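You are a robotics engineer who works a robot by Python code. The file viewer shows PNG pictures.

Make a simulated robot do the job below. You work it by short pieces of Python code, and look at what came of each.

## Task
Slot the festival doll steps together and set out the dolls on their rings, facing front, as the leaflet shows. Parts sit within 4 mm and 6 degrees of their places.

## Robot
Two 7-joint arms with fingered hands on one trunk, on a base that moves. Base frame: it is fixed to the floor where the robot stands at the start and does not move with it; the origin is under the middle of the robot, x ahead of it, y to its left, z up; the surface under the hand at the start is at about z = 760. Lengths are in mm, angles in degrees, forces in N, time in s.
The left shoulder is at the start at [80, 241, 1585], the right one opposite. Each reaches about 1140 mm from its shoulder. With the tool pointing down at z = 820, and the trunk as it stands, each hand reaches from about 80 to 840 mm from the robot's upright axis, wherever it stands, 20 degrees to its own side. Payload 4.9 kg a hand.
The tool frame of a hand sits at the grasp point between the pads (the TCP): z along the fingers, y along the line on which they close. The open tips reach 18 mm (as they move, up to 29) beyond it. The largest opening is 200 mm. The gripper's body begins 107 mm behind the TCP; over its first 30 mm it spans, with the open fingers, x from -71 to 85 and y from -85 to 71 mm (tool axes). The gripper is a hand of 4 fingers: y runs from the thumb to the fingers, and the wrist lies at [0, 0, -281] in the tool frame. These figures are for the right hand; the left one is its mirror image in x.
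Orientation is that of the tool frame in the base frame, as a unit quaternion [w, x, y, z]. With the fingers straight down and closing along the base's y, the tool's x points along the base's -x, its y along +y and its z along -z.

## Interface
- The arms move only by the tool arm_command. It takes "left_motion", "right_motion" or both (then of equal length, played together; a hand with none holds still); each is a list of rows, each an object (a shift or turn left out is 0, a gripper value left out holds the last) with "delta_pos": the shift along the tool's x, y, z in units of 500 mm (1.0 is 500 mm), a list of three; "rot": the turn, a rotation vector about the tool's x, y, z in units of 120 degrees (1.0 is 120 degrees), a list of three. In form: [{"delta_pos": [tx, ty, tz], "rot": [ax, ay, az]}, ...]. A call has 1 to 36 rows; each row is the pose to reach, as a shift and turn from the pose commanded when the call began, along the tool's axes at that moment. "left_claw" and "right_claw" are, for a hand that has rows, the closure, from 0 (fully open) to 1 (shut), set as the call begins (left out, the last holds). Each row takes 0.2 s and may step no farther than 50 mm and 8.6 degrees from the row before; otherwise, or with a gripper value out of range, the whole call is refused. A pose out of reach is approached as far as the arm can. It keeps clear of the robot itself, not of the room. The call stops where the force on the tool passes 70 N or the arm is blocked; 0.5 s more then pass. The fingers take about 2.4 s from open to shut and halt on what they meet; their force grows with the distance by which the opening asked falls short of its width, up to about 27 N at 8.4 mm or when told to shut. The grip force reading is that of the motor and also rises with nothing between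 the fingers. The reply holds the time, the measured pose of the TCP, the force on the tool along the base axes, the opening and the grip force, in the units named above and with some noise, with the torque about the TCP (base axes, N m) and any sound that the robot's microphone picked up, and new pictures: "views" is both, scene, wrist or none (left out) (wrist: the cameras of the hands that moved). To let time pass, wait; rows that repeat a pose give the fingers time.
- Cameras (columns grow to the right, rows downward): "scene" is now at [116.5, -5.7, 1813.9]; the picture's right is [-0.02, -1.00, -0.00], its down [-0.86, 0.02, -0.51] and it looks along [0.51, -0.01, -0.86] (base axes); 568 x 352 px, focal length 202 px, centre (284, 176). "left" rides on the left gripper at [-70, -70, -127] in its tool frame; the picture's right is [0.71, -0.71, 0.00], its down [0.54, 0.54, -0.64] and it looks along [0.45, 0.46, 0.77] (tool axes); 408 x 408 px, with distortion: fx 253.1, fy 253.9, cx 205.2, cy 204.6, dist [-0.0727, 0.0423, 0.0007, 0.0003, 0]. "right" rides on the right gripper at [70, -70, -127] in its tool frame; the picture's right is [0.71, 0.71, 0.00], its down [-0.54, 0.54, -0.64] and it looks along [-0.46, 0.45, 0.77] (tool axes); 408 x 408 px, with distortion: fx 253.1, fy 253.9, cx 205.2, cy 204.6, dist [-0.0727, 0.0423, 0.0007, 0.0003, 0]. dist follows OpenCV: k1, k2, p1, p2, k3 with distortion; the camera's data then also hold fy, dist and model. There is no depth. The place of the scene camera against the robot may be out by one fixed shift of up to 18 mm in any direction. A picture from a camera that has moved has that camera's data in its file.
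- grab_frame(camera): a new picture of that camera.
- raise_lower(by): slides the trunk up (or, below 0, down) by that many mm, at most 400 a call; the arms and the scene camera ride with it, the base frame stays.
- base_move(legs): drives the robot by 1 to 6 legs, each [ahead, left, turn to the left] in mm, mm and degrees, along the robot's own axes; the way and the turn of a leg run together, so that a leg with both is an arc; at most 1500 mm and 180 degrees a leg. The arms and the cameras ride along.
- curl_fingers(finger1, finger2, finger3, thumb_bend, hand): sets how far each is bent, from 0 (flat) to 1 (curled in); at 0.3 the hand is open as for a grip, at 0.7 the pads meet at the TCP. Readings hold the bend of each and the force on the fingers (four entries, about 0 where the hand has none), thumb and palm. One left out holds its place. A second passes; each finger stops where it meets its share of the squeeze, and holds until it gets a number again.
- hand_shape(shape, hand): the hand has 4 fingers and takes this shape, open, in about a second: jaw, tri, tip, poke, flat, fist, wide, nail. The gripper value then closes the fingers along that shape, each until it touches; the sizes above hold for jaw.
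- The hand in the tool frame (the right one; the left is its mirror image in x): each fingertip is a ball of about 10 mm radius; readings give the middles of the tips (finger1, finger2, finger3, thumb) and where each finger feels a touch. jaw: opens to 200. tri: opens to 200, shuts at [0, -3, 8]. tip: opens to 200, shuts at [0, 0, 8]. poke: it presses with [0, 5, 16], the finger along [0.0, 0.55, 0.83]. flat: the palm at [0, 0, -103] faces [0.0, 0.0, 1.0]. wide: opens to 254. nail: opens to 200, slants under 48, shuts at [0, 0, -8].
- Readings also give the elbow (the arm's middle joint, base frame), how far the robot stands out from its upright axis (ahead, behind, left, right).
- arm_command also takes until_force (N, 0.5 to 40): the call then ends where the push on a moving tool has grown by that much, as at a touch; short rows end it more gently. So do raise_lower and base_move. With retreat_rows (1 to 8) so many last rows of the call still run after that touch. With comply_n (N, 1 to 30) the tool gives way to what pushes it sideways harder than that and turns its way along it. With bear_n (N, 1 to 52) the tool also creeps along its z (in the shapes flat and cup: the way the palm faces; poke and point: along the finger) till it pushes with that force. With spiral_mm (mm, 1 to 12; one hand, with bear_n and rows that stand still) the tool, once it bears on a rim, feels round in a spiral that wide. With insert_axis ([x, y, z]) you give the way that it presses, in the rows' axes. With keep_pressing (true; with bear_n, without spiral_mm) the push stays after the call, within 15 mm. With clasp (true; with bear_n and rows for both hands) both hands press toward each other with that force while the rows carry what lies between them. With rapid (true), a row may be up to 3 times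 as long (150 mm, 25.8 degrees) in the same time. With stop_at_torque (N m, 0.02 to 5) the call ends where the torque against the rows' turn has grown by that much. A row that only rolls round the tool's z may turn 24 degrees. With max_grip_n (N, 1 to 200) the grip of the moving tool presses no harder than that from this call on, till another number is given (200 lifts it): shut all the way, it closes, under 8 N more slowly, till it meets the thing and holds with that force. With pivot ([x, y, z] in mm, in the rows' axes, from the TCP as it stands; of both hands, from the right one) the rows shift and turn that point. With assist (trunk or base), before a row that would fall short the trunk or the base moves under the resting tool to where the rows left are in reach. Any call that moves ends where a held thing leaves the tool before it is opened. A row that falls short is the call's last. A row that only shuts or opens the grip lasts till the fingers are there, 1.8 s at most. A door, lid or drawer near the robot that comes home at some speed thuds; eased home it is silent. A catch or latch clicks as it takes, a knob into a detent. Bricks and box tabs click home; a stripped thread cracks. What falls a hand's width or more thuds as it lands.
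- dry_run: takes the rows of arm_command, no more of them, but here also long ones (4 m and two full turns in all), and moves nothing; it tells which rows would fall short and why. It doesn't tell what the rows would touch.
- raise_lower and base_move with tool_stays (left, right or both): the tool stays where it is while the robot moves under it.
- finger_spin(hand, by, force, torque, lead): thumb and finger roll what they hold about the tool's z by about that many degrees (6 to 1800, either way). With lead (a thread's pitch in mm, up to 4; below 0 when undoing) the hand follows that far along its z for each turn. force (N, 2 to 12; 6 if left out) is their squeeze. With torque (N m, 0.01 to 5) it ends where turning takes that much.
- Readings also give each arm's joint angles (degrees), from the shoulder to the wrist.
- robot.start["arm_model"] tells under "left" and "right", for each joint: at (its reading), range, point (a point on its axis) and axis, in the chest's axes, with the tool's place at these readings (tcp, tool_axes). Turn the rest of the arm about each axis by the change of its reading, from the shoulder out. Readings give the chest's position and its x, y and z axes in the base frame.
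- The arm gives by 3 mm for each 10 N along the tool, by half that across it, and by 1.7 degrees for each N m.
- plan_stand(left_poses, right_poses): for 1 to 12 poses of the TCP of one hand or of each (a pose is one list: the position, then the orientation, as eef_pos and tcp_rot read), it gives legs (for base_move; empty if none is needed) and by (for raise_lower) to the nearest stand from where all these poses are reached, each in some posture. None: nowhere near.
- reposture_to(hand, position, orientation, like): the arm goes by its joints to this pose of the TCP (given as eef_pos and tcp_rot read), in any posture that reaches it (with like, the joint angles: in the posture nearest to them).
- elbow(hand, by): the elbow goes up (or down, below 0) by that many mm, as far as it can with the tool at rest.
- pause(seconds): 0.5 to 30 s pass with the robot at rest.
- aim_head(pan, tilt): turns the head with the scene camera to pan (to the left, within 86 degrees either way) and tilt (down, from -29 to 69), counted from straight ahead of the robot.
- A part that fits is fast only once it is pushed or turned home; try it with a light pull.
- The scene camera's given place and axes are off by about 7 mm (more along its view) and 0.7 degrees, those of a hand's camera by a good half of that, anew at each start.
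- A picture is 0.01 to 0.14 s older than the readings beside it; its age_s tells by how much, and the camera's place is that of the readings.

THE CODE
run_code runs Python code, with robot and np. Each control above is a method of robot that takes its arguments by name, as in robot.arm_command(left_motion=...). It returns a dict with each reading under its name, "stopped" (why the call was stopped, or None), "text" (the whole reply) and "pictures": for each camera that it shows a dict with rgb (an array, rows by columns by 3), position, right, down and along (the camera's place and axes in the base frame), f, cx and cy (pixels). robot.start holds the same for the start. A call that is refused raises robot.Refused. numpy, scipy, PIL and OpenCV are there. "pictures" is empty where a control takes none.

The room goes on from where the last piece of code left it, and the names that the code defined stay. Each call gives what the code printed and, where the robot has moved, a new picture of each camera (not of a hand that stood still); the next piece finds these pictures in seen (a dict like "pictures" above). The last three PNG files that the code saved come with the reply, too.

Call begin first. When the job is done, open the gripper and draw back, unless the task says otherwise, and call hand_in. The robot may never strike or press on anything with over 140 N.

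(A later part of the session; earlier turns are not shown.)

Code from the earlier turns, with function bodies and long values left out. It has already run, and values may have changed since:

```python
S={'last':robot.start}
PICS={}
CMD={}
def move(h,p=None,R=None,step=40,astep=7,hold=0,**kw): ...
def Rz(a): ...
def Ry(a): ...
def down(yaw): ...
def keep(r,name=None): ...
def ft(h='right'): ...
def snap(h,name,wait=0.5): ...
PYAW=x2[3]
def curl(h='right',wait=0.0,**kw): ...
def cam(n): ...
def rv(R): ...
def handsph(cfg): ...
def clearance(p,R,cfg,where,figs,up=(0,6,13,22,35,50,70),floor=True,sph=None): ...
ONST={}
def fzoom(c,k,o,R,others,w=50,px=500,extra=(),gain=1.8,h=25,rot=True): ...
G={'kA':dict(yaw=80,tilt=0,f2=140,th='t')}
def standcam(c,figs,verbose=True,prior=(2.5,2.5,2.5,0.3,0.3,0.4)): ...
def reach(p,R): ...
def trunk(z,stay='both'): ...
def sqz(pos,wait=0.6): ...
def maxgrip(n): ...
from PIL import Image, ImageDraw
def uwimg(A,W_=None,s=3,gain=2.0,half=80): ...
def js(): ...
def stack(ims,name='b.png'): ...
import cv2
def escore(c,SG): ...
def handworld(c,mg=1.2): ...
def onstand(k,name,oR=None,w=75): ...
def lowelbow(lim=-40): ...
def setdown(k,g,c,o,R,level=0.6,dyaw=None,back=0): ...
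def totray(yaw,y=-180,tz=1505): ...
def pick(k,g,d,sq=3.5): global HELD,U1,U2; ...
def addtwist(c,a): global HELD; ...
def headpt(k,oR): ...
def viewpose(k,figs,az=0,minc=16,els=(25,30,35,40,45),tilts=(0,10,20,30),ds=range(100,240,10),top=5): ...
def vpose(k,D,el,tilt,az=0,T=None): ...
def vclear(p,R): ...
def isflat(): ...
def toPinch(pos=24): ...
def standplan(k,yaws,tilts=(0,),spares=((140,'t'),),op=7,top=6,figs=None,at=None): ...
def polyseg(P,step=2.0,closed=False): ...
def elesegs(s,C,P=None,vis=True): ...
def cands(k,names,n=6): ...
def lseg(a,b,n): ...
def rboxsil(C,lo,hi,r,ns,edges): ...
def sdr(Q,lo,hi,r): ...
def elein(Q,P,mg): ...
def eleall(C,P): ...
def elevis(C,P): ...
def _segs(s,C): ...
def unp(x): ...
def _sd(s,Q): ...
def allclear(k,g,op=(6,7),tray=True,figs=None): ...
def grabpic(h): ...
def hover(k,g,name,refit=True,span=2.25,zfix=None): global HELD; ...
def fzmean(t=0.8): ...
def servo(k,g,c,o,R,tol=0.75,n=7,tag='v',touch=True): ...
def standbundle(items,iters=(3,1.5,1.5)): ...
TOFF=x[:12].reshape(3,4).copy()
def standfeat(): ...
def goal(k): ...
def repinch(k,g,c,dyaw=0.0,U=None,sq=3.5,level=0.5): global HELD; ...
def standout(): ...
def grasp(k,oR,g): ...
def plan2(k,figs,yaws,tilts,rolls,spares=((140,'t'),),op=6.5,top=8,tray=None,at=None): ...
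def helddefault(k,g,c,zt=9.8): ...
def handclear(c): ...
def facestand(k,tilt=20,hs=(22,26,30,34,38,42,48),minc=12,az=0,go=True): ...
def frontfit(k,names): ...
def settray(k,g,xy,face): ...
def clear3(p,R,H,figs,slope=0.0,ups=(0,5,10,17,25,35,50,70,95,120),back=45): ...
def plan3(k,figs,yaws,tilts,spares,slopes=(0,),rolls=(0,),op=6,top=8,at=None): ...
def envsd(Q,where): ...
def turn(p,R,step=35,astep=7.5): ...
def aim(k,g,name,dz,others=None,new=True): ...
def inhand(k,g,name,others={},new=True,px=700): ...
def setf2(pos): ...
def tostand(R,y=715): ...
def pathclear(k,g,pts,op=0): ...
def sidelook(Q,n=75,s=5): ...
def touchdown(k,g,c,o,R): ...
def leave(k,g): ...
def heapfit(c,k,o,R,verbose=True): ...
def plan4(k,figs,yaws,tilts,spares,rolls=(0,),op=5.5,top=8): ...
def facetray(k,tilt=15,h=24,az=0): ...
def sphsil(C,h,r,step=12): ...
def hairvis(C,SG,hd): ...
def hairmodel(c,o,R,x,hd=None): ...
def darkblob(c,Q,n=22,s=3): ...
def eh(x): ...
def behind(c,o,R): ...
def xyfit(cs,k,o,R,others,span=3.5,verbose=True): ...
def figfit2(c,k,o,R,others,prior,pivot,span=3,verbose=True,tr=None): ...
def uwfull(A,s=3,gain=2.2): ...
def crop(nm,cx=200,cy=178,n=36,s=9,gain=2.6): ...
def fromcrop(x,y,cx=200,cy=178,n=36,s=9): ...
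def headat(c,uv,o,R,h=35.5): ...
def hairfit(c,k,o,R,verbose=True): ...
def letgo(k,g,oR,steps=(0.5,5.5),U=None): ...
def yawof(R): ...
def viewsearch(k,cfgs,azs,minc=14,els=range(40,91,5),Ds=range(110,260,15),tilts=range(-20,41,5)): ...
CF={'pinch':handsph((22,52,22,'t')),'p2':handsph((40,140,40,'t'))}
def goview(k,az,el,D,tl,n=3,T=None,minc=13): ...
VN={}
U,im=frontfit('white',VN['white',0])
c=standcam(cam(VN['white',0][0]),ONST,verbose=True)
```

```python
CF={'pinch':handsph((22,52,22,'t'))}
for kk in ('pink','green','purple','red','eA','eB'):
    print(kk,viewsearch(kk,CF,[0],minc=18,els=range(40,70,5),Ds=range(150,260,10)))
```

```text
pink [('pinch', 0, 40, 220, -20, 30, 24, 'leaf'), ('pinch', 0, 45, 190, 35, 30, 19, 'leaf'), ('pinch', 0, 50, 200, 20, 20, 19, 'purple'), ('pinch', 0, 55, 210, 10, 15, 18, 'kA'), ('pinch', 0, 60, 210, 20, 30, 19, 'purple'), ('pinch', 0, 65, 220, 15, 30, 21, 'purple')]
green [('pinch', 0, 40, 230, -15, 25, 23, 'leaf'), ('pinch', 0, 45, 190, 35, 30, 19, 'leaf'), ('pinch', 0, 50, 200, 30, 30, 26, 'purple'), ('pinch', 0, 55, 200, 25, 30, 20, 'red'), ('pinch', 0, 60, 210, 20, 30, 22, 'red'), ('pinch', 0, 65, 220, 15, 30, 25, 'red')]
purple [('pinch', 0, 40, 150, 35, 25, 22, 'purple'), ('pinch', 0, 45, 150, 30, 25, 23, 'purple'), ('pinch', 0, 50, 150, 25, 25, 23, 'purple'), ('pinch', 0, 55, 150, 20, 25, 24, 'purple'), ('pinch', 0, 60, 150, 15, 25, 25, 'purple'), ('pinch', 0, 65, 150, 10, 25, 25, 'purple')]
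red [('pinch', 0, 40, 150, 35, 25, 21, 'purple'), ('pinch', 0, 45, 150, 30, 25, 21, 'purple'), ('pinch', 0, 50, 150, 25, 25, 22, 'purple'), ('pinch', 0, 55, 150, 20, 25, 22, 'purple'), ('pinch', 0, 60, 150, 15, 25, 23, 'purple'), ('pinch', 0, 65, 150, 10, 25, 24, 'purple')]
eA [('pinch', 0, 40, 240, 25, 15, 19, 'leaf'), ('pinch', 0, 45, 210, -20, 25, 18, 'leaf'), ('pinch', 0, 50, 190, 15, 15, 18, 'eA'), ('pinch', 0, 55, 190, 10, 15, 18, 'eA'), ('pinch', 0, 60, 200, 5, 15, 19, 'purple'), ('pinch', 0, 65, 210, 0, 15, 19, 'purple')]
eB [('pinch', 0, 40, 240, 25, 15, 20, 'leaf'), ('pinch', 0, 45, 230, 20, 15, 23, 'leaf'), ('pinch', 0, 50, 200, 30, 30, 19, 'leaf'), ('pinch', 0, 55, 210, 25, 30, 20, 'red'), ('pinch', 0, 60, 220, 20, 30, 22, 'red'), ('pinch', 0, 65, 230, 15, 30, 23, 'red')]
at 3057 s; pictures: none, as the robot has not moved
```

```python
def autoview(kk,els=(50,55,60),minc=17):
    rs=viewsearch(kk,CF,[0],minc=minc,els=els,Ds=range(150,260,10),tilts=(12,8,4,0)); print(kk,rs); r=min(rs,key=lambda r:r[3]+r[2]); return goview(kk,0,r[2],r[3],r[4])
ims=[]
for kk in ('pink','green'):
    VN[kk,0]=autoview(kk); U,im=frontfit(kk,VN[kk,0]); ims.append(im)
stack(ims)
```

```text
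pink [('pinch', 0, 50, 220, 4, 4, 25, 'pink'), ('pinch', 0, 55, 210, 12, 17, 20, 'kA'), ('pinch', 0, 60, 220, 12, 22, 22, 'purple')]
[772. 681. 993.] {'kA': 20, 'purple': 23}
joints [25.3, 59.7, -88.3, 90.0, 48.5, -86.2, 20.2] elbow [495.3, 323.8, 1281.6] chest 1508.0
pink fit [0.26, -0.11, -0.0, -0.0, 0.0, 0.0] n [76, 75, 78] med 0.15
pink off [-0.6  0.2 -0. ] cam az [-1.4, -1.4, -1.4] sym {'eyes': (-1.1, 0.73), 'arms': (2.6, 0.65)} tpl {'eyes': (-1.8, 0.74), 'arms': (3.8, 0.46)}
green [('pinch', 0, 50, 210, 4, 4, 17, 'green'), ('pinch', 0, 55, 230, 12, 17, 25, 'purple'), ('pinch', 0, 60, 230, 12, 22, 22, 'purple')]
[741. 626. 966.] {'purple': 21, 'pink': 19, 'green': 17}
joints [31.9, 57.9, -90.0, 90.7, 54.0, -88.1, 14.8] elbow [475.0, 287.4, 1266.3] chest 1505.2
green fit [-0.17, -0.06, -0.01, 0.0, -0.0, -0.0] n [56, 57, 55] med 0.2
green off [-0.2  0.9 -0. ] cam az [-0.2, -0.2, -0.2] sym {'eyes': (2.7, 0.79), 'arms': (-14.2, 0.9)} tpl {'eyes': (3.9, 0.79), 'arms': (4.2, 0.65)}
at 3078 s; pictures: scene, right, b.png
```

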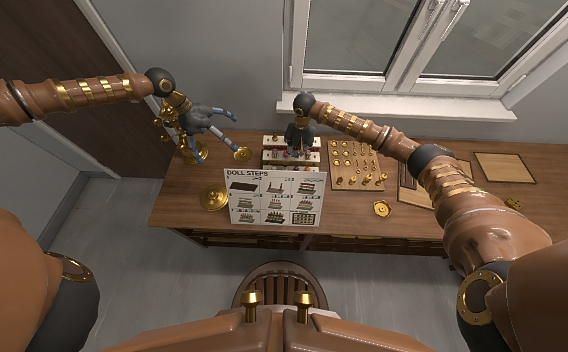

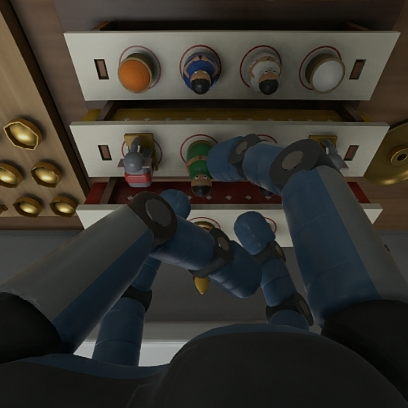

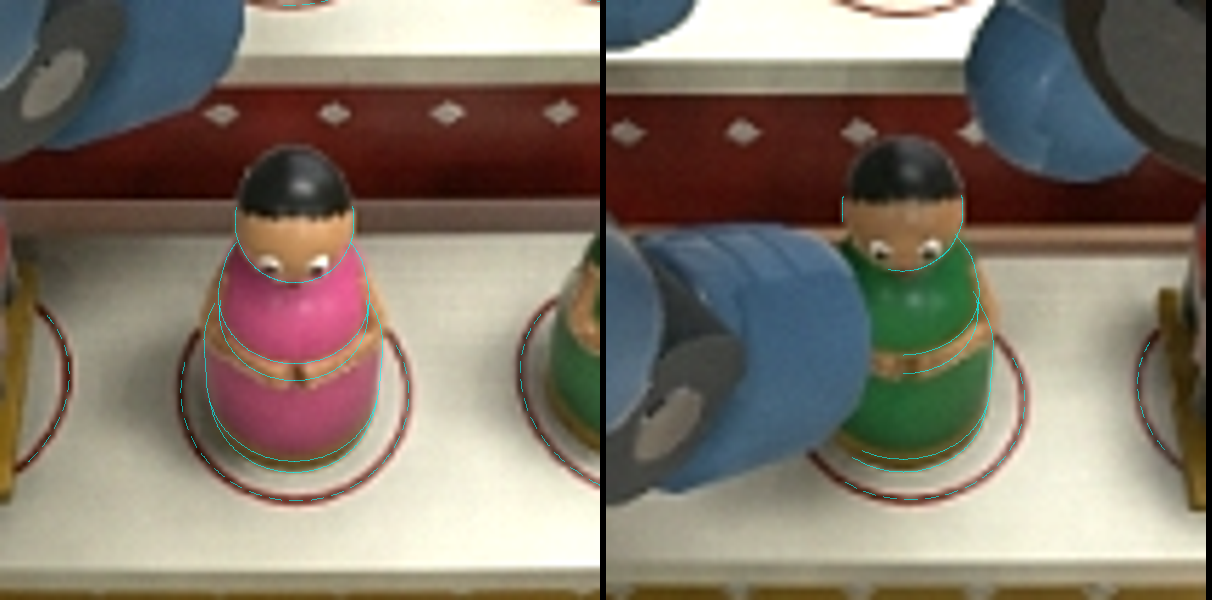

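```python
ims=[]
for az,el,D,tl in ((0,55,230,12),(15,55,230,12),(-15,55,235,12)):
    try:
        VN['green',az]=goview('green',az,el,D,tl); U,im=frontfit('green',VN['green',az]); ims.append(im.resize((480,480)))
    except AssertionError as e: print('skip',az)
stack(ims)
print(G['green'])
```

```text
[ 760.  625. 1010.] {'purple': 25}
joints [33.5, 59.8, -89.7, 97.0, 49.0, -88.3, 18.3] elbow [476.7, 270.7, 1281.9] chest 1506.2
green fit [0.14, 0.33, -0.01, 0.0, -0.0, -0.0] n [78, 76, 79] med 0.2
green off [ 0.1  0.8 -0. ] cam az [-0.4, -0.4, -0.4] sym {'eyes': (2.2, 0.84), 'arms': (2.9, 0.73)} tpl {'eyes': (3.2, 0.73), 'arms': (4.0, 0.54)}
[ 760.  623. 1010.] {}
joints [35.5, 61.5, -91.6, 97.6, 52.3, -84.2, 3.6] elbow [475.2, 260.0, 1291.4] chest 1506.7
green fit [0.25, -0.02, -0.0, 0.0, -0.0, 0.0] n [77, 81, 82] med 0.19
green off [ 0.2  0.5 -0. ] cam az [14.1, 14.2, 14.1] sym {'eyes': (0.1, 0.78), 'arms': (1.1, 0.48)} tpl {'eyes': (1.3, 0.73), 'arms': (3.2, 0.5)}
[ 757.  628. 1014.] {'purple': 28}
joints [31.2, 58.6, -87.5, 96.0, 47.1, -92.6, 32.9] elbow [477.7, 289.1, 1272.6] chest 1507.5
green fit [0.11, 0.03, -0.0, 0.0, 0.0, 0.0] n [92, 92, 91] med 0.22
green off [ 0.1  1.  -0. ] cam az [-15.3, -15.3, -15.3] sym {'eyes': (2.6, 0.88), 'arms': (7.4, 0.51)} tpl {'eyes': (3.8, 0.71), 'arms': (7.1, 0.36)}
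{'yaw': 115, 'tilt': -14, 'f2': 140, 'th': 't'}
at 3105 s; pictures: scene, right, b.png
```

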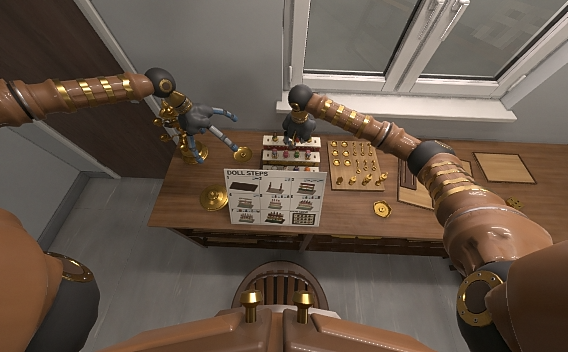

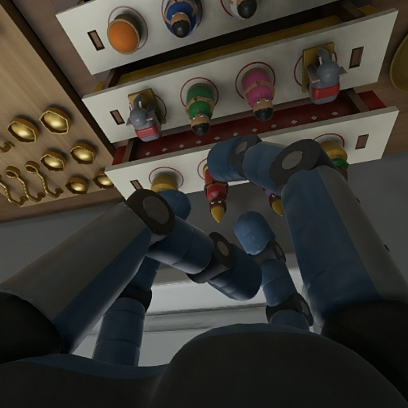

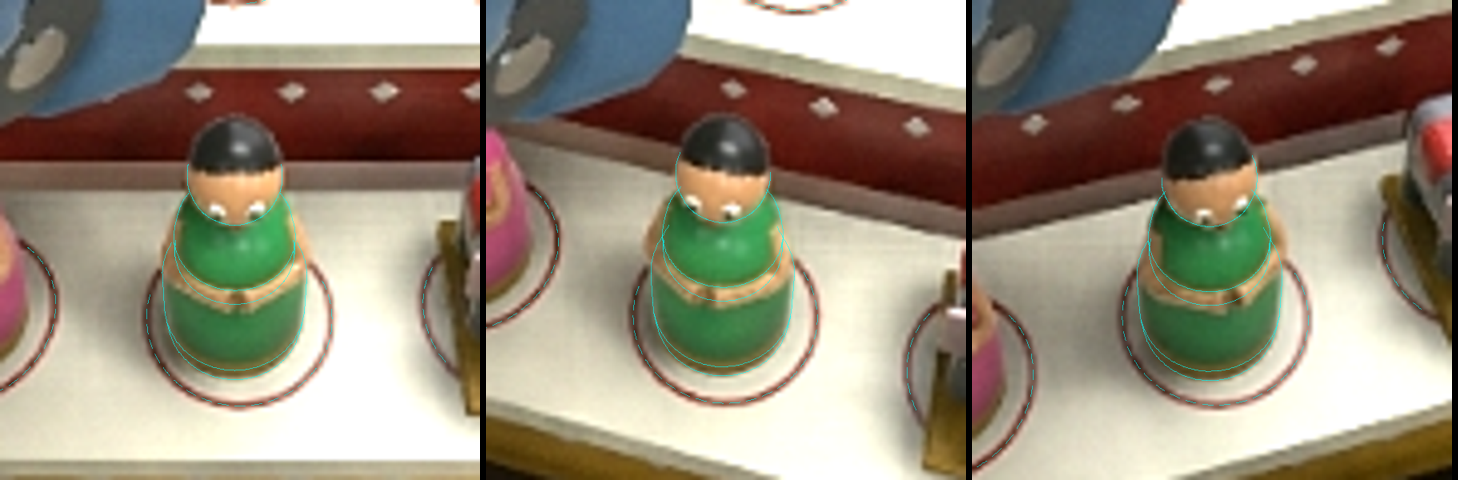

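```python
ims=[]
for kk in ('red','purple'):
    VN[kk,0]=goview(kk,0,55,175,12); U,im=frontfit(kk,VN[kk,0]); ims.append(im)
stack(ims)
allclear('green',G['green'],tray=False)
```

```text
[ 853.  625. 1012.] {'purple': 21, 'red': 7}
Traceback (most recent call last):
  File "code369", line 3, in <module>
    VN[kk,0]=goview(kk,0,55,175,12); U,im=frontfit(kk,VN[kk,0]); ims.append(im)
             ~~~~~~^^^^^^^^^^^^^^^^
  File "code364", line 3, in goview
    cl=clearance(p,R,None,'stand',ONST,up=(0,15,40,80,130),sph=H); print(p.round(),{a:round(b) for a,b in cl.items() if b<30}); assert min(cl.values())>minc
                                                                                                                                       ^^^^^^^^^^^^^^^^^^^^^
AssertionError
at 3105 s; pictures: none, as the robot has not moved
```

```python
ims=[]
for kk in ('red','purple'):
    rs=viewsearch(kk,CF,[0],minc=19,els=(45,50,55),Ds=range(170,260,10),tilts=(14,12)); print(kk,rs); r=min(rs,key=lambda r:r[3]+r[2])
    VN[kk,0]=goview(kk,0,r[2],r[3],r[4]); U,im=frontfit(kk,VN[kk,0]); ims.append(im)
stack(ims)
allclear('green',G['green'],tray=False)
```

```text
red [('pinch', 0, 50, 200, 14, 14, 19, 'red'), ('pinch', 0, 55, 200, 14, 19, 25, 'red')]
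[ 828.  625. 1026.] {'red': 19}
joints [28.8, 62.9, -86.1, 87.0, 50.4, -84.5, 13.3] elbow [496.2, 297.4, 1306.8] chest 1507.4
red fit [0.27, 0.16, -0.0, 0.0, -0.0, 0.0] n [144, 146, 144] med 0.18
red off [0.  0.5 0. ] cam az [-0.4, -0.4, -0.4] sym {'eyes': (-0.7, 0.94), 'arms': (-2.9, 0.4)} tpl {'eyes': (0.2, 0.87), 'arms': (-3.2, 0.27)}
purple [('pinch', 0, 50, 200, 14, 14, 19, 'purple'), ('pinch', 0, 55, 200, 14, 19, 24, 'purple')]
[ 829.  681. 1030.] {'purple': 19}
joints [22.2, 63.2, -84.3, 83.7, 50.1, -85.1, 16.1] elbow [515.8, 341.7, 1309.4] chest 1506.8
purple fit [0.04, 0.09, -0.01, 0.0, -0.0, -0.0] n [138, 138, 137] med 0.17
purple off [-0.3  0.  -0. ] cam az [-0.2, -0.2, -0.2] sym {'eyes': (1.0, 0.93), 'arms': (-0.4, 0.35)} tpl {'eyes': (1.4, 0.92), 'arms': (-0.4, 0.46)}
green {'yaw': 115, 'tilt': -14, 'f2': 140, 'th': 't'} tray {} stand {'stand': 8, 'leaf': 22, 'kB': 21, 'purple': 19, 'red': 28, 'eB': 12, 'pink': 9, 'green': 6} yaws -75 -66
at 3120 s; pictures: scene, right, b.png
```

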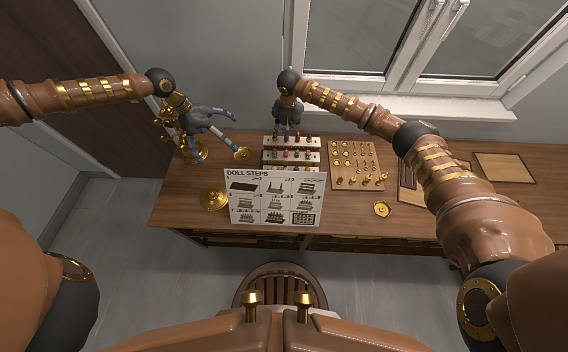

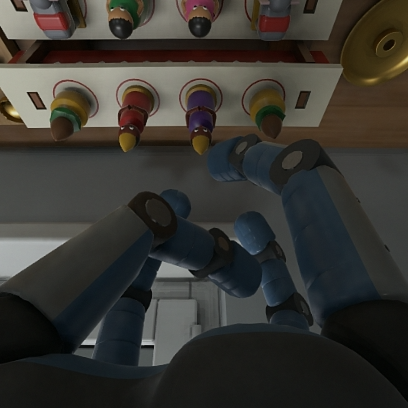

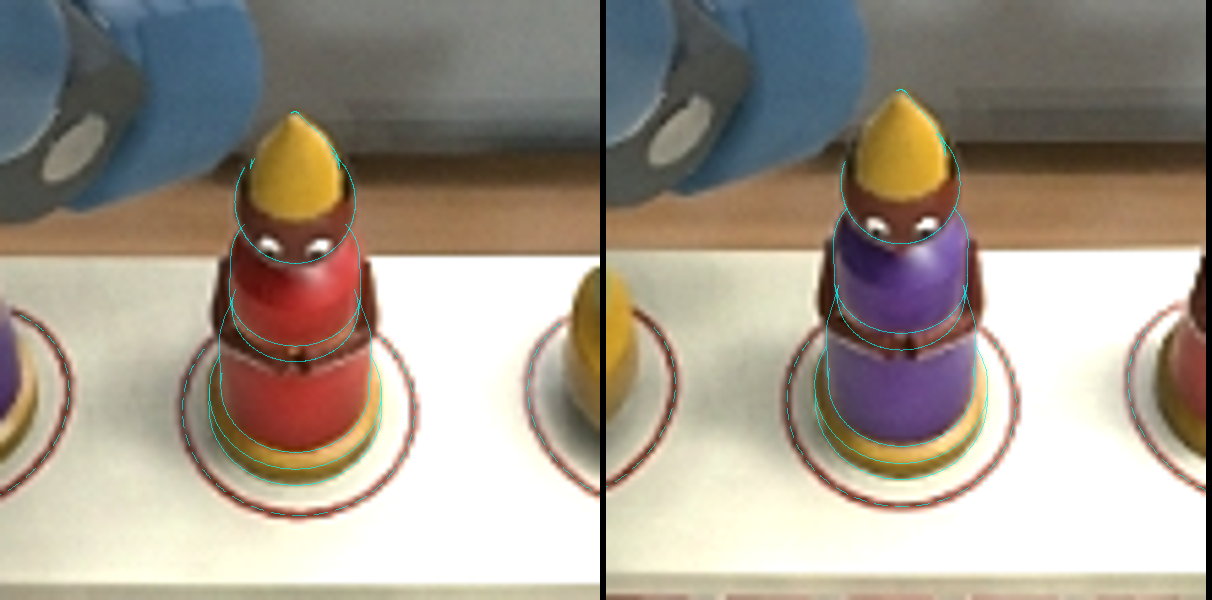

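```python
print(TOFF.round(2))
ims=[]
for kk,keys in (('kA',[('purple',0)]),('kB',[('red',0),('purple',0)]),('eA',[('green',-15),('green',15),('pink',0)]),('eB',[('green',-15),('green',15),('green',0)]),('wbowl',[('white',0),('blue',0)]),('obowl',[('blue',0),('white',0)])):
    cs=[standcam(cam(VN[q][0]),ONST,verbose=False) for q in keys]; go,gR=goal(kk)
    o,R=xyfit(cs,kk,*ONST[kk],ONST,span=2,verbose=False)
    print(kk,'off',(Rz(-PYAW)@(o-go)).round(1),'turn',rv(R@gR.T))
    ims.append(fzoom(cs[0],kk,o,R,ONST,w=42,px=420,extra=cs[0]['rings'],gain=1.8,h=22).resize((420,420)))
W=Image.new('RGB',(1260,840))
for i,im in enumerate(ims): W.paste(im,(420*(i//2),420*(i%2)))
W.save('a.png')
```

```text
[[-0.1 -0.1 -0.1  0.2]
 [ 0.4 -0.5 -0.  -0. ]
 [-0.   0.   0.  -0. ]]
kA off [0.2 1.2 0. ] turn [-0.0, 0.0, -0.0]
kB off [ 1.4 -1.2 -0. ] turn [-0.0, 0.0, 0.07]
eA off [ 0.3  0.9 -0. ] turn [0.0, -0.0, 0.53]
eB off [-1.1  0.5 -0. ] turn [-0.0, -0.0, 0.73]
wbowl off [-0.3 -0.5  0. ] turn [-0.0, 0.0, 0.0]
obowl off [-0.  -0.6  0. ] turn [0.0, 0.0, -0.0]
at 3120 s; pictures: a.png
```

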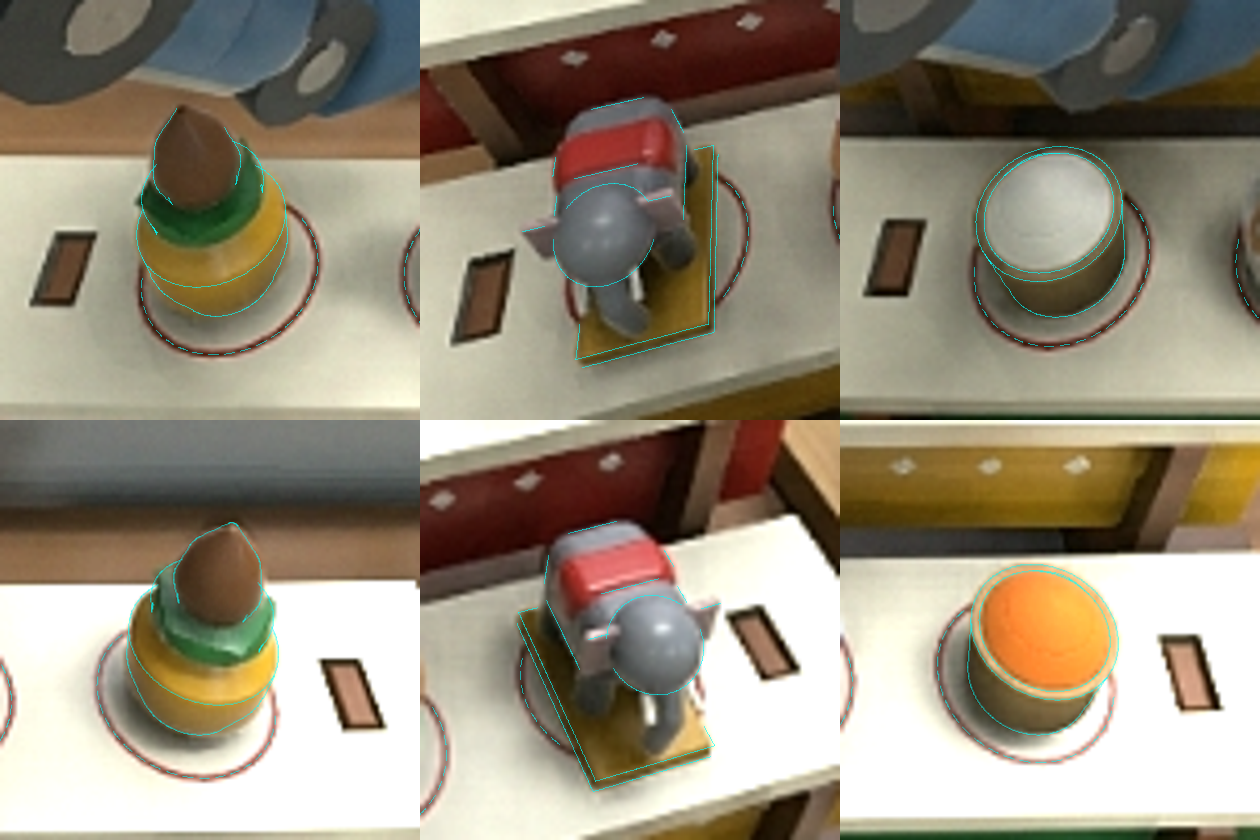

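```python
pc=CMD['right'][0]; move('right',[pc[0]-30,pc[1]-15,1110],step=12,quiet=True)
print(list(PICS)[:90]); import os; print(os.listdir('.')[:60])
```

```text
['hl_scene', 'hr_scene', 'h0_scene', 'b1_scene', 'leaf0_left', 'leaf1_left', 'pan21_left', 'pan22_left', 'pan02_left', 'pan01_left', 'pan12_left', 'pan11_left', 'pan10_left', 'pan20_left', 'bp0_left', 'bp1_left', 'bp2_left', 'sh_tip_0.7_right', 'sh_tip_0.85_right', 'sh_tip_1.0_right', 'sh_nail_0.7_right', 'sh_nail_0.85_right', 'sh_nail_1.0_right', 'sh_tri_0.7_right', 'sh_tri_0.85_right', 'sh_tri_1.0_right', 'sh_jaw_0.7_right', 'sh_jaw_0.85_right', 'sh_jaw_1.0_right', 'tr0', 'tr1', 'tr2', 'tr3', 'tr4', 'tr5', 'tr6', 'tmp', 'tr7', 'tr8', 'tr9', 'tr10', 'tr11', 'tr12', 'tr13', 'tr14', 'tr15', 'tr16', 'tr17', 'tr18', 'fr0', 'fr1', 'fr2', 'dl0', 'dl1', 'dl2', 'od0', 'cl0', 'cl1', 'cl2', 'cl3', 'cl4', 'cl5', 'cl6', 'cl7', 'cl8', 'cl9', 'pl0', 'pl1', 'pl2', 'pl3', 'pl4', 'g0', 'g1', 'tmp2', 'g2', 'g3', 'h0', 'h1l', 'h1r', 'i0', 'i1', 'i2', 'j0', 'g4', 'h2', 'h3', 'i3', 'i4', 'k0', 'k1']
['now.json', '.link', '.new', 'a.png', '.mark', 'c.png', '.shown', 'printed.txt', 'pics', 'b.png']
at 3123 s; pictures: scene, right
```

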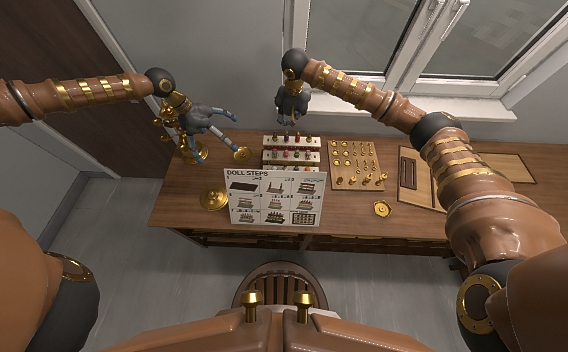

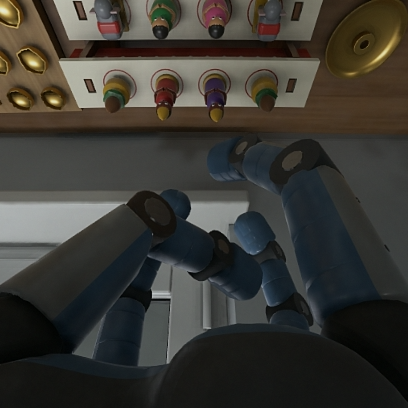

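```python
W=Image.new('RGB',(1632,816))
for i,n in enumerate(('pan21_left','pan22_left')):
    a=PICS[n]['rgb']; W.paste(Image.fromarray(np.asarray(a).astype(np.uint8)).resize((816,816),Image.BICUBIC),(816*i,0))
W.save('a.png')
W=Image.new('RGB',(1632,816))
for i,n in enumerate(('leaf1_left','pan12_left')):
    a=PICS[n]['rgb']; W.paste(Image.fromarray(np.asarray(a).astype(np.uint8)).resize((816,816),Image.BICUBIC),(816*i,0))
W.save('b.png')
```

```text
at 3123 s; pictures: a.png, b.png
```

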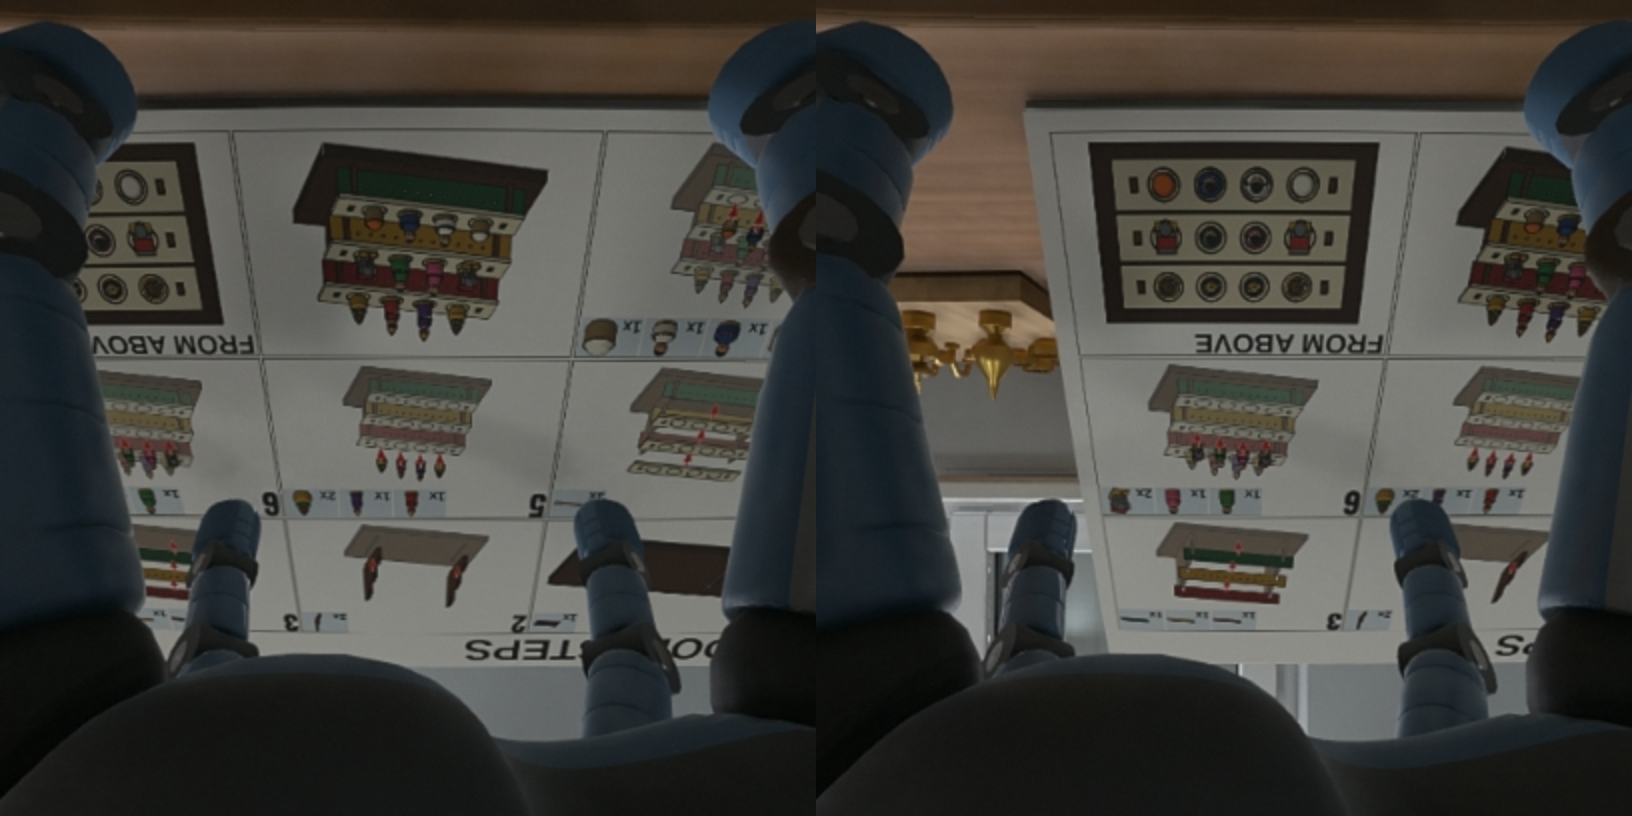

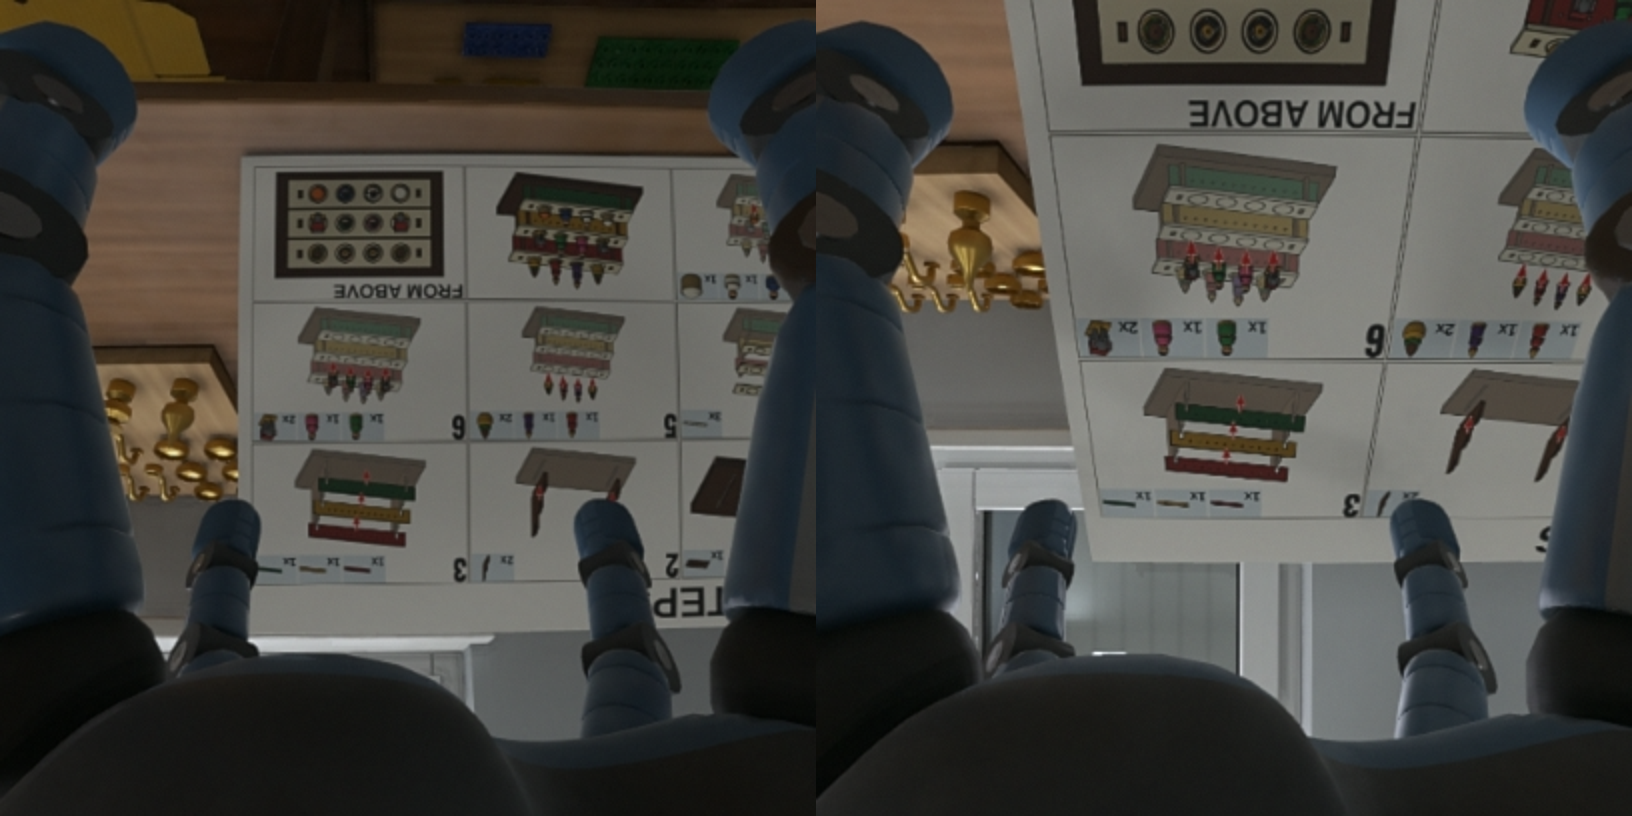

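```python
R=Rz(PYAW)@Ry(-5)@down(-45)
move('right',[740,654,1130],R,step=12,astep=3,quiet=True)
maxgrip(20); sqz(110); setf2(110); curl(thumb_bend=0.3,wait=1.0)
keep(robot.hand_shape(shape='jaw',hand='right')); print(ft('right')); print(ft('left')); js()
c=cam(snap('right','fin0'))
Image.fromarray(np.clip(c['rgb'][::-1,::-1].astype(float)*1.5,0,255).astype(np.uint8)).crop((74,208,334,408)).resize((1300,1000),Image.BICUBIC).save('a.png')
```

```text
pos 110 0.1 0.1 [-0.29, 0.11, -0.1] [83.5, 0.0, 15.5] [-84.1, -0.3, 15.9] None
fingers w=114.5 bend=[0.3, 0.32, 0.3, 1.0] tips=[[108.5, -1.1, 9.2], [0.5, 104.6, 9.2], [-109.1, -0.3, 9.1], [0.4, 32.9, -53.2]] ff=[0.1, 0.1, 0.1, 0.1, 0.0, 0.0]
fingers w=115.2 bend=[0.3, 0.3, 0.3, 1.0] tips=[[108.5, -1.1, 9.2], [0.4, 110.3, 8.1], [-109.1, -0.3, 9.1], [-0.8, 32.7, -54.7]] ff=[0.0, 0.0, 0.0, 0.0, 0.0, 0.1]
fingers w=113.6 bend=[0.3, 0.3, 0.3, 0.34] tips=[[108.5, -1.1, 9.2], [0.4, 110.3, 8.1], [-109.1, -0.3, 9.1], [0.5, -66.6, 17.6]] ff=[0.1, 0.1, 0.1, 0.1, 0.0, 0.0]
jaw w=199.1 bend=[0.3, 0.3, 0.3, 0.29] tips=[[110.4, -0.8, 7.5], [0.4, 110.3, 8.1], [-110.0, 0.5, 8.0], [0.6, -110.2, 7.4]] ff=[0.0, 0.0, 0.0, 0.1, 0.0, 0.0]
jaw w=198.0 bend=[0.3, 0.3, 0.3, 0.31] tips=[[-110.3, -0.1, 7.8], [0.4, 109.0, 7.8], [111.0, 0.4, 8.6], [0.0, -110.1, 7.3]] ff=[0.0, 0.0, 0.0, 0.1, 0.0, 0.0]
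joints [28.2, 67.0, -80.0, 99.3, 63.5, -100.6, 21.7] elbow [515.1, 293.3, 1340.2] chest 1505.7
at 3135 s; pictures: scene, right, a.png
```

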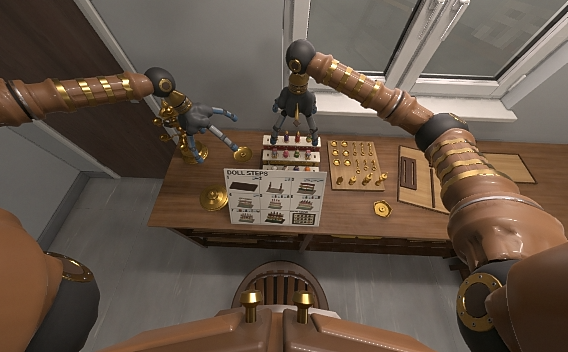

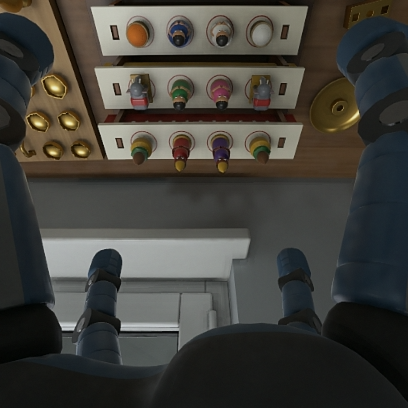

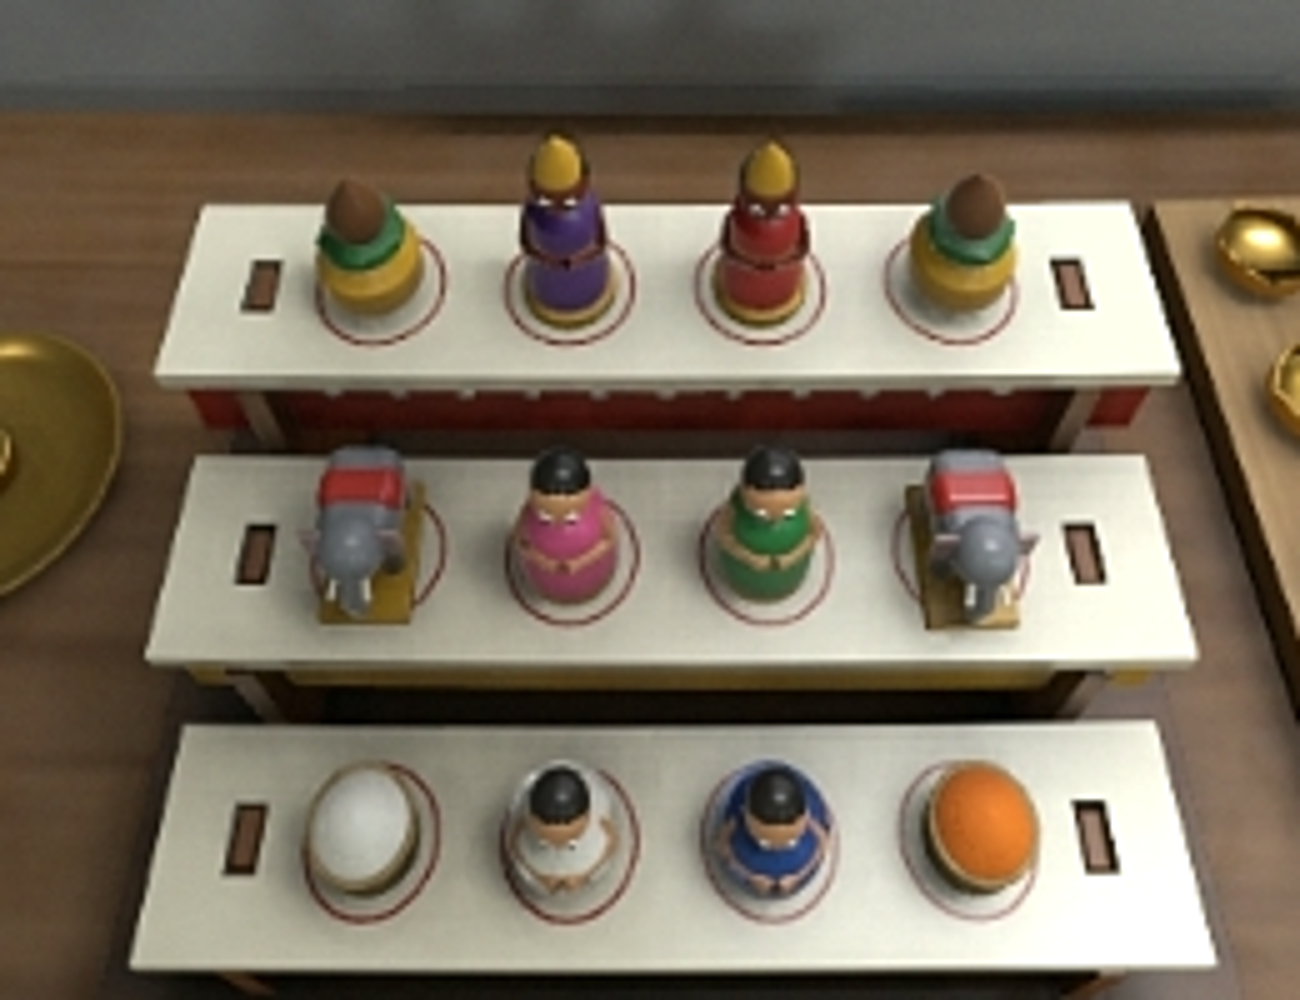

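```python
trunk(1585)
pc,Rc=CMD['right']; r=move('right',[pc[0]-80,pc[1]-170,pc[2]],Rz(PYAW)@Ry(-12)@down(-45),step=15,astep=3,until_force=5,quiet=True); print(r['stopped'])
pl,Rl=CMD['left']; r=move('left',[pl[0]-50,pl[1],pl[2]],Rl,step=10,until_force=5,quiet=True); print(r['stopped'])
q=keep(robot.pause(seconds=3)); print(q['text'])
c=cam(snap('scene','fin1')); Image.fromarray(np.asarray(c['rgb']).astype(np.uint8)).crop((140,90,540,260)).resize((1600,680),Image.BICUBIC).save('a.png')
```

```text
trunk [53.3, 693.4, 1584.6] None L [ 707.   968.7 1074.2] R [ 739.5  654.2 1131.3] [497.9, 298.7, 1382.9]
None
None
time_s: 3151.8
left_eef_pos: [656.0, 967.9, 1076.8]
left_tcp_rot: [0.152, 0.937, -0.306, 0.079]
left_force: [-0.7, 0.1, 0.0]
left_mean force: [0.02, -0.19, 0.14]
left_ft_torque: [0.01, -0.03, 0.03]
left_gripper_width: 198.0
left_finger_force: 0.0
left_shape: jaw
left_bend: [0.3, 0.3, 0.3, 0.31]
left_finger forces: [0.1, 0.0, 0.1, 0.1, 0.0, 0.0]
left_fingertips: [[-110.3, -0.1, 7.8], [0.4, 109.0, 7.8], [111.0, 0.4, 8.6], [0.0, -110.1, 7.3]]
left_joint angles: [63.5, 83.1, -116.4, 106.9, 88.1, -51.2, -85.5]
left_elbow: [354.7, 1315.7, 1512.3]
right_eef_pos: [659.7, 482.6, 1129.6]
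right_tcp_rot: [0.098, 0.386, 0.916, 0.04]
right_force: [-0.2, -0.1, -0.7]
right_mean force: [-0.04, 0.05, -0.01]
right_ft_torque: [0.0, 0.02, 0.01]
right_gripper_width: 199.2
right_finger_force: 0.0
right_shape: jaw
right_bend: [0.3, 0.3, 0.3, 0.29]
right_finger forces: [0.1, 0.1, 0.0, 0.0, 0.0, 0.0]
right_fingertips: [[110.4, -0.8, 7.5], [0.4, 110.3, 8.1], [-110.0, 0.5, 8.0], [0.6, -110.2, 7.4]]
right_joint angles: [59.3, 60.2, -96.7, 120.4, 50.1, -93.4, 15.1]
right_elbow: [361.6, 142.2, 1358.9]
trunk travel left (down, up): [-604.0, 236.0]
robot x, y, heading: [43.2, 689.7, 0.3]
stands out: [715.0, 300.0, 703.0, 638.0]
chest position: [53.5, 692.6, 1584.5]
chest axes: [[1.0, 0.0067, -0.0041], [-0.0067, 1.0, -0.0005], [0.0041, 0.0005, 1.0]]
head pan, tilt: [-0.1, 60.0]
Traceback (most recent call last):
  File "code375", line 5, in <module>
    c=cam(snap('scene','fin1')); Image.fromarray(np.asarray(c['rgb']).astype(np.uint8)).crop((140,90,540,260)).resize((1600,680),Image.BICUBIC).save('a.png')
          ~~~~^^^^^^^^^^^^^^^^
  File "code4", line 4, in meas
    r=r or S['last']; return np.array(r[h+'_eef_pos'],float),q2R(r[h+'_tcp_rot'])
                                      ~^^^^^^^^^^^^^^
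KeyError: 'scene_eef_pos'
at 3152 s; pictures: scene, right, left
```

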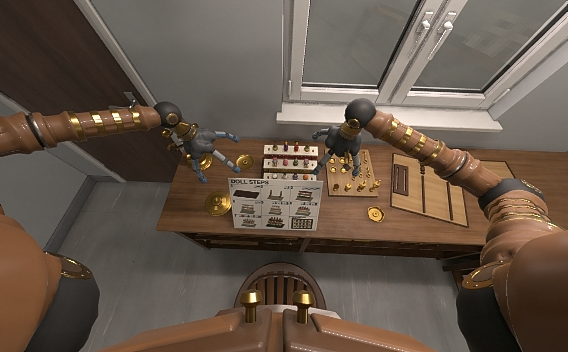

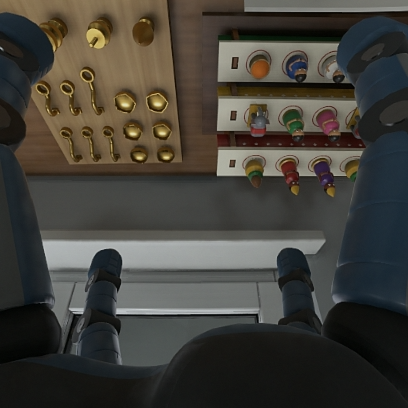

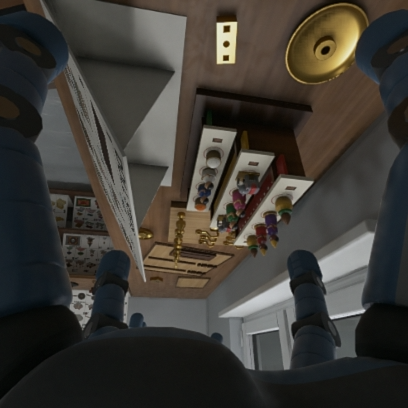

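```python
def plane(c,z=765,x=(430,1030),y=(-400,1250),s=0.9):
    X,Y=np.meshgrid(np.arange(x[1],x[0],-1/s),np.arange(y[1],y[0],-1/s),indexing='ij'); P=np.stack([X,Y,0*X+z],-1)-np.array(c['position'],float)
    d=P@np.array(c['along'],float); u=c['cx']+c['f']*(P@np.array(c['right'],float))/d; v=c['cy']+c['f']*(P@np.array(c['down'],float))/d
    return cv2.remap(np.asarray(c['rgb']).astype(np.uint8),u.astype(np.float32),v.astype(np.float32),cv2.INTER_CUBIC)
A=plane(PICS['b1_scene']); B=plane(seen['scene']); Image.fromarray(np.vstack([A,B])).save('a.png'); print(PICS['b1_scene']['position'],seen['scene']['position'])
```

```text
[ 113.4  457.4 1961.5] [ 163.8  692.8 1812.3]
at 3152 s; pictures: a.png
```

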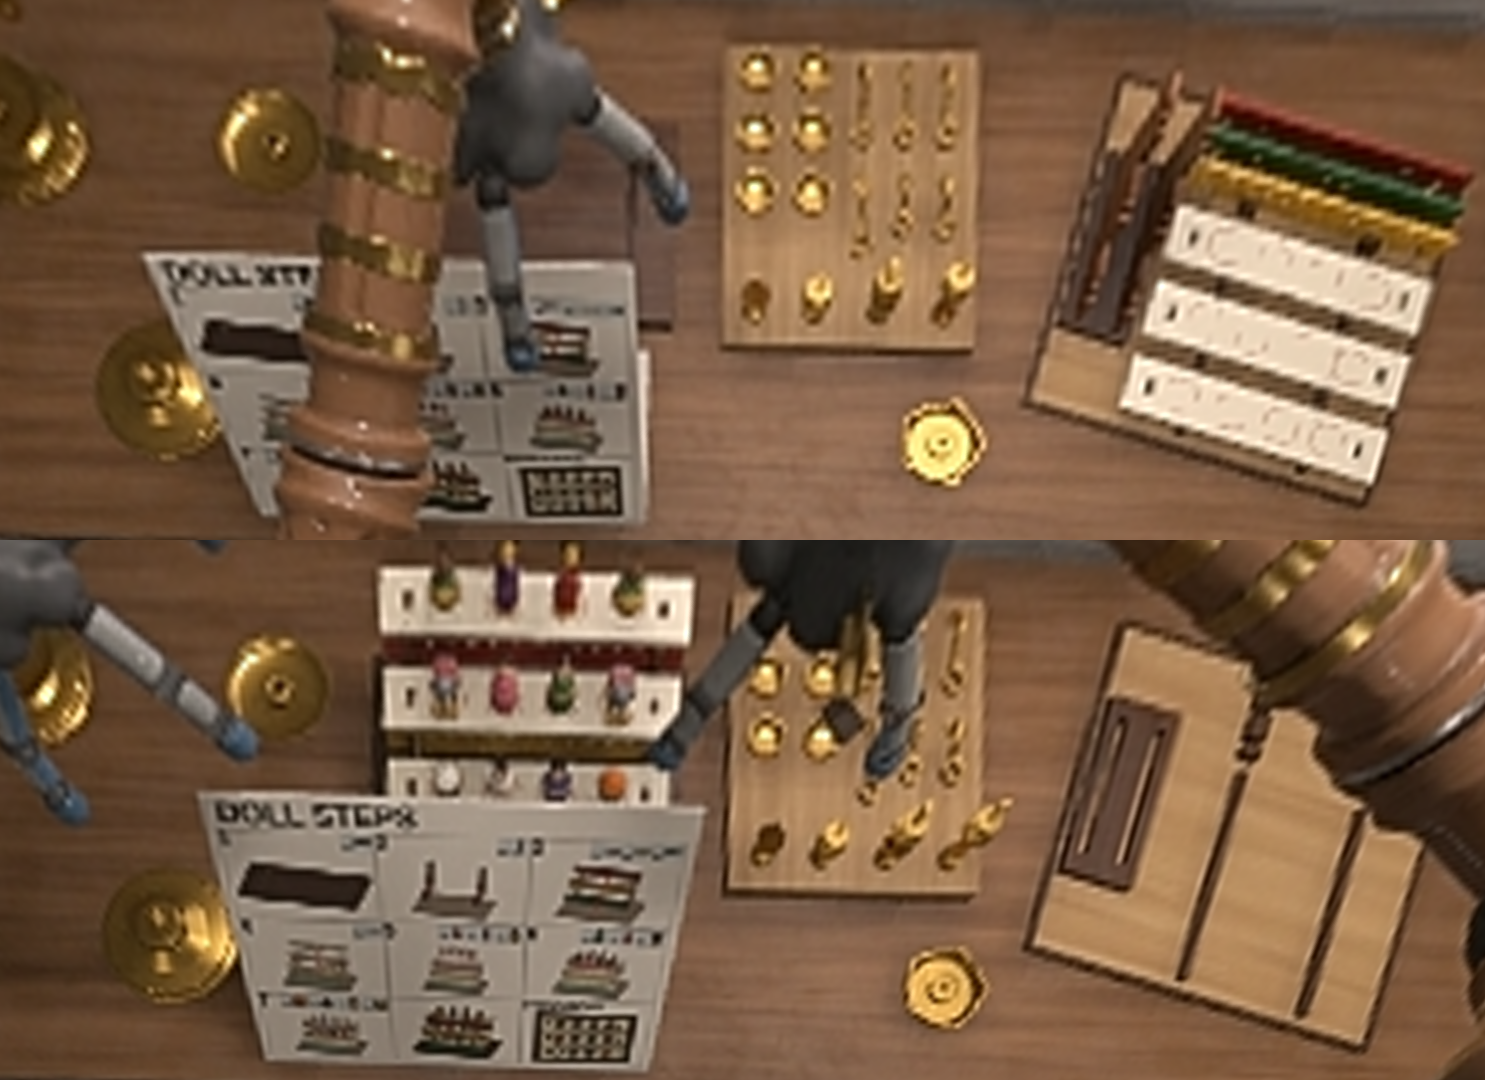

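Request:
hand_in()

```text
Handed in.
```

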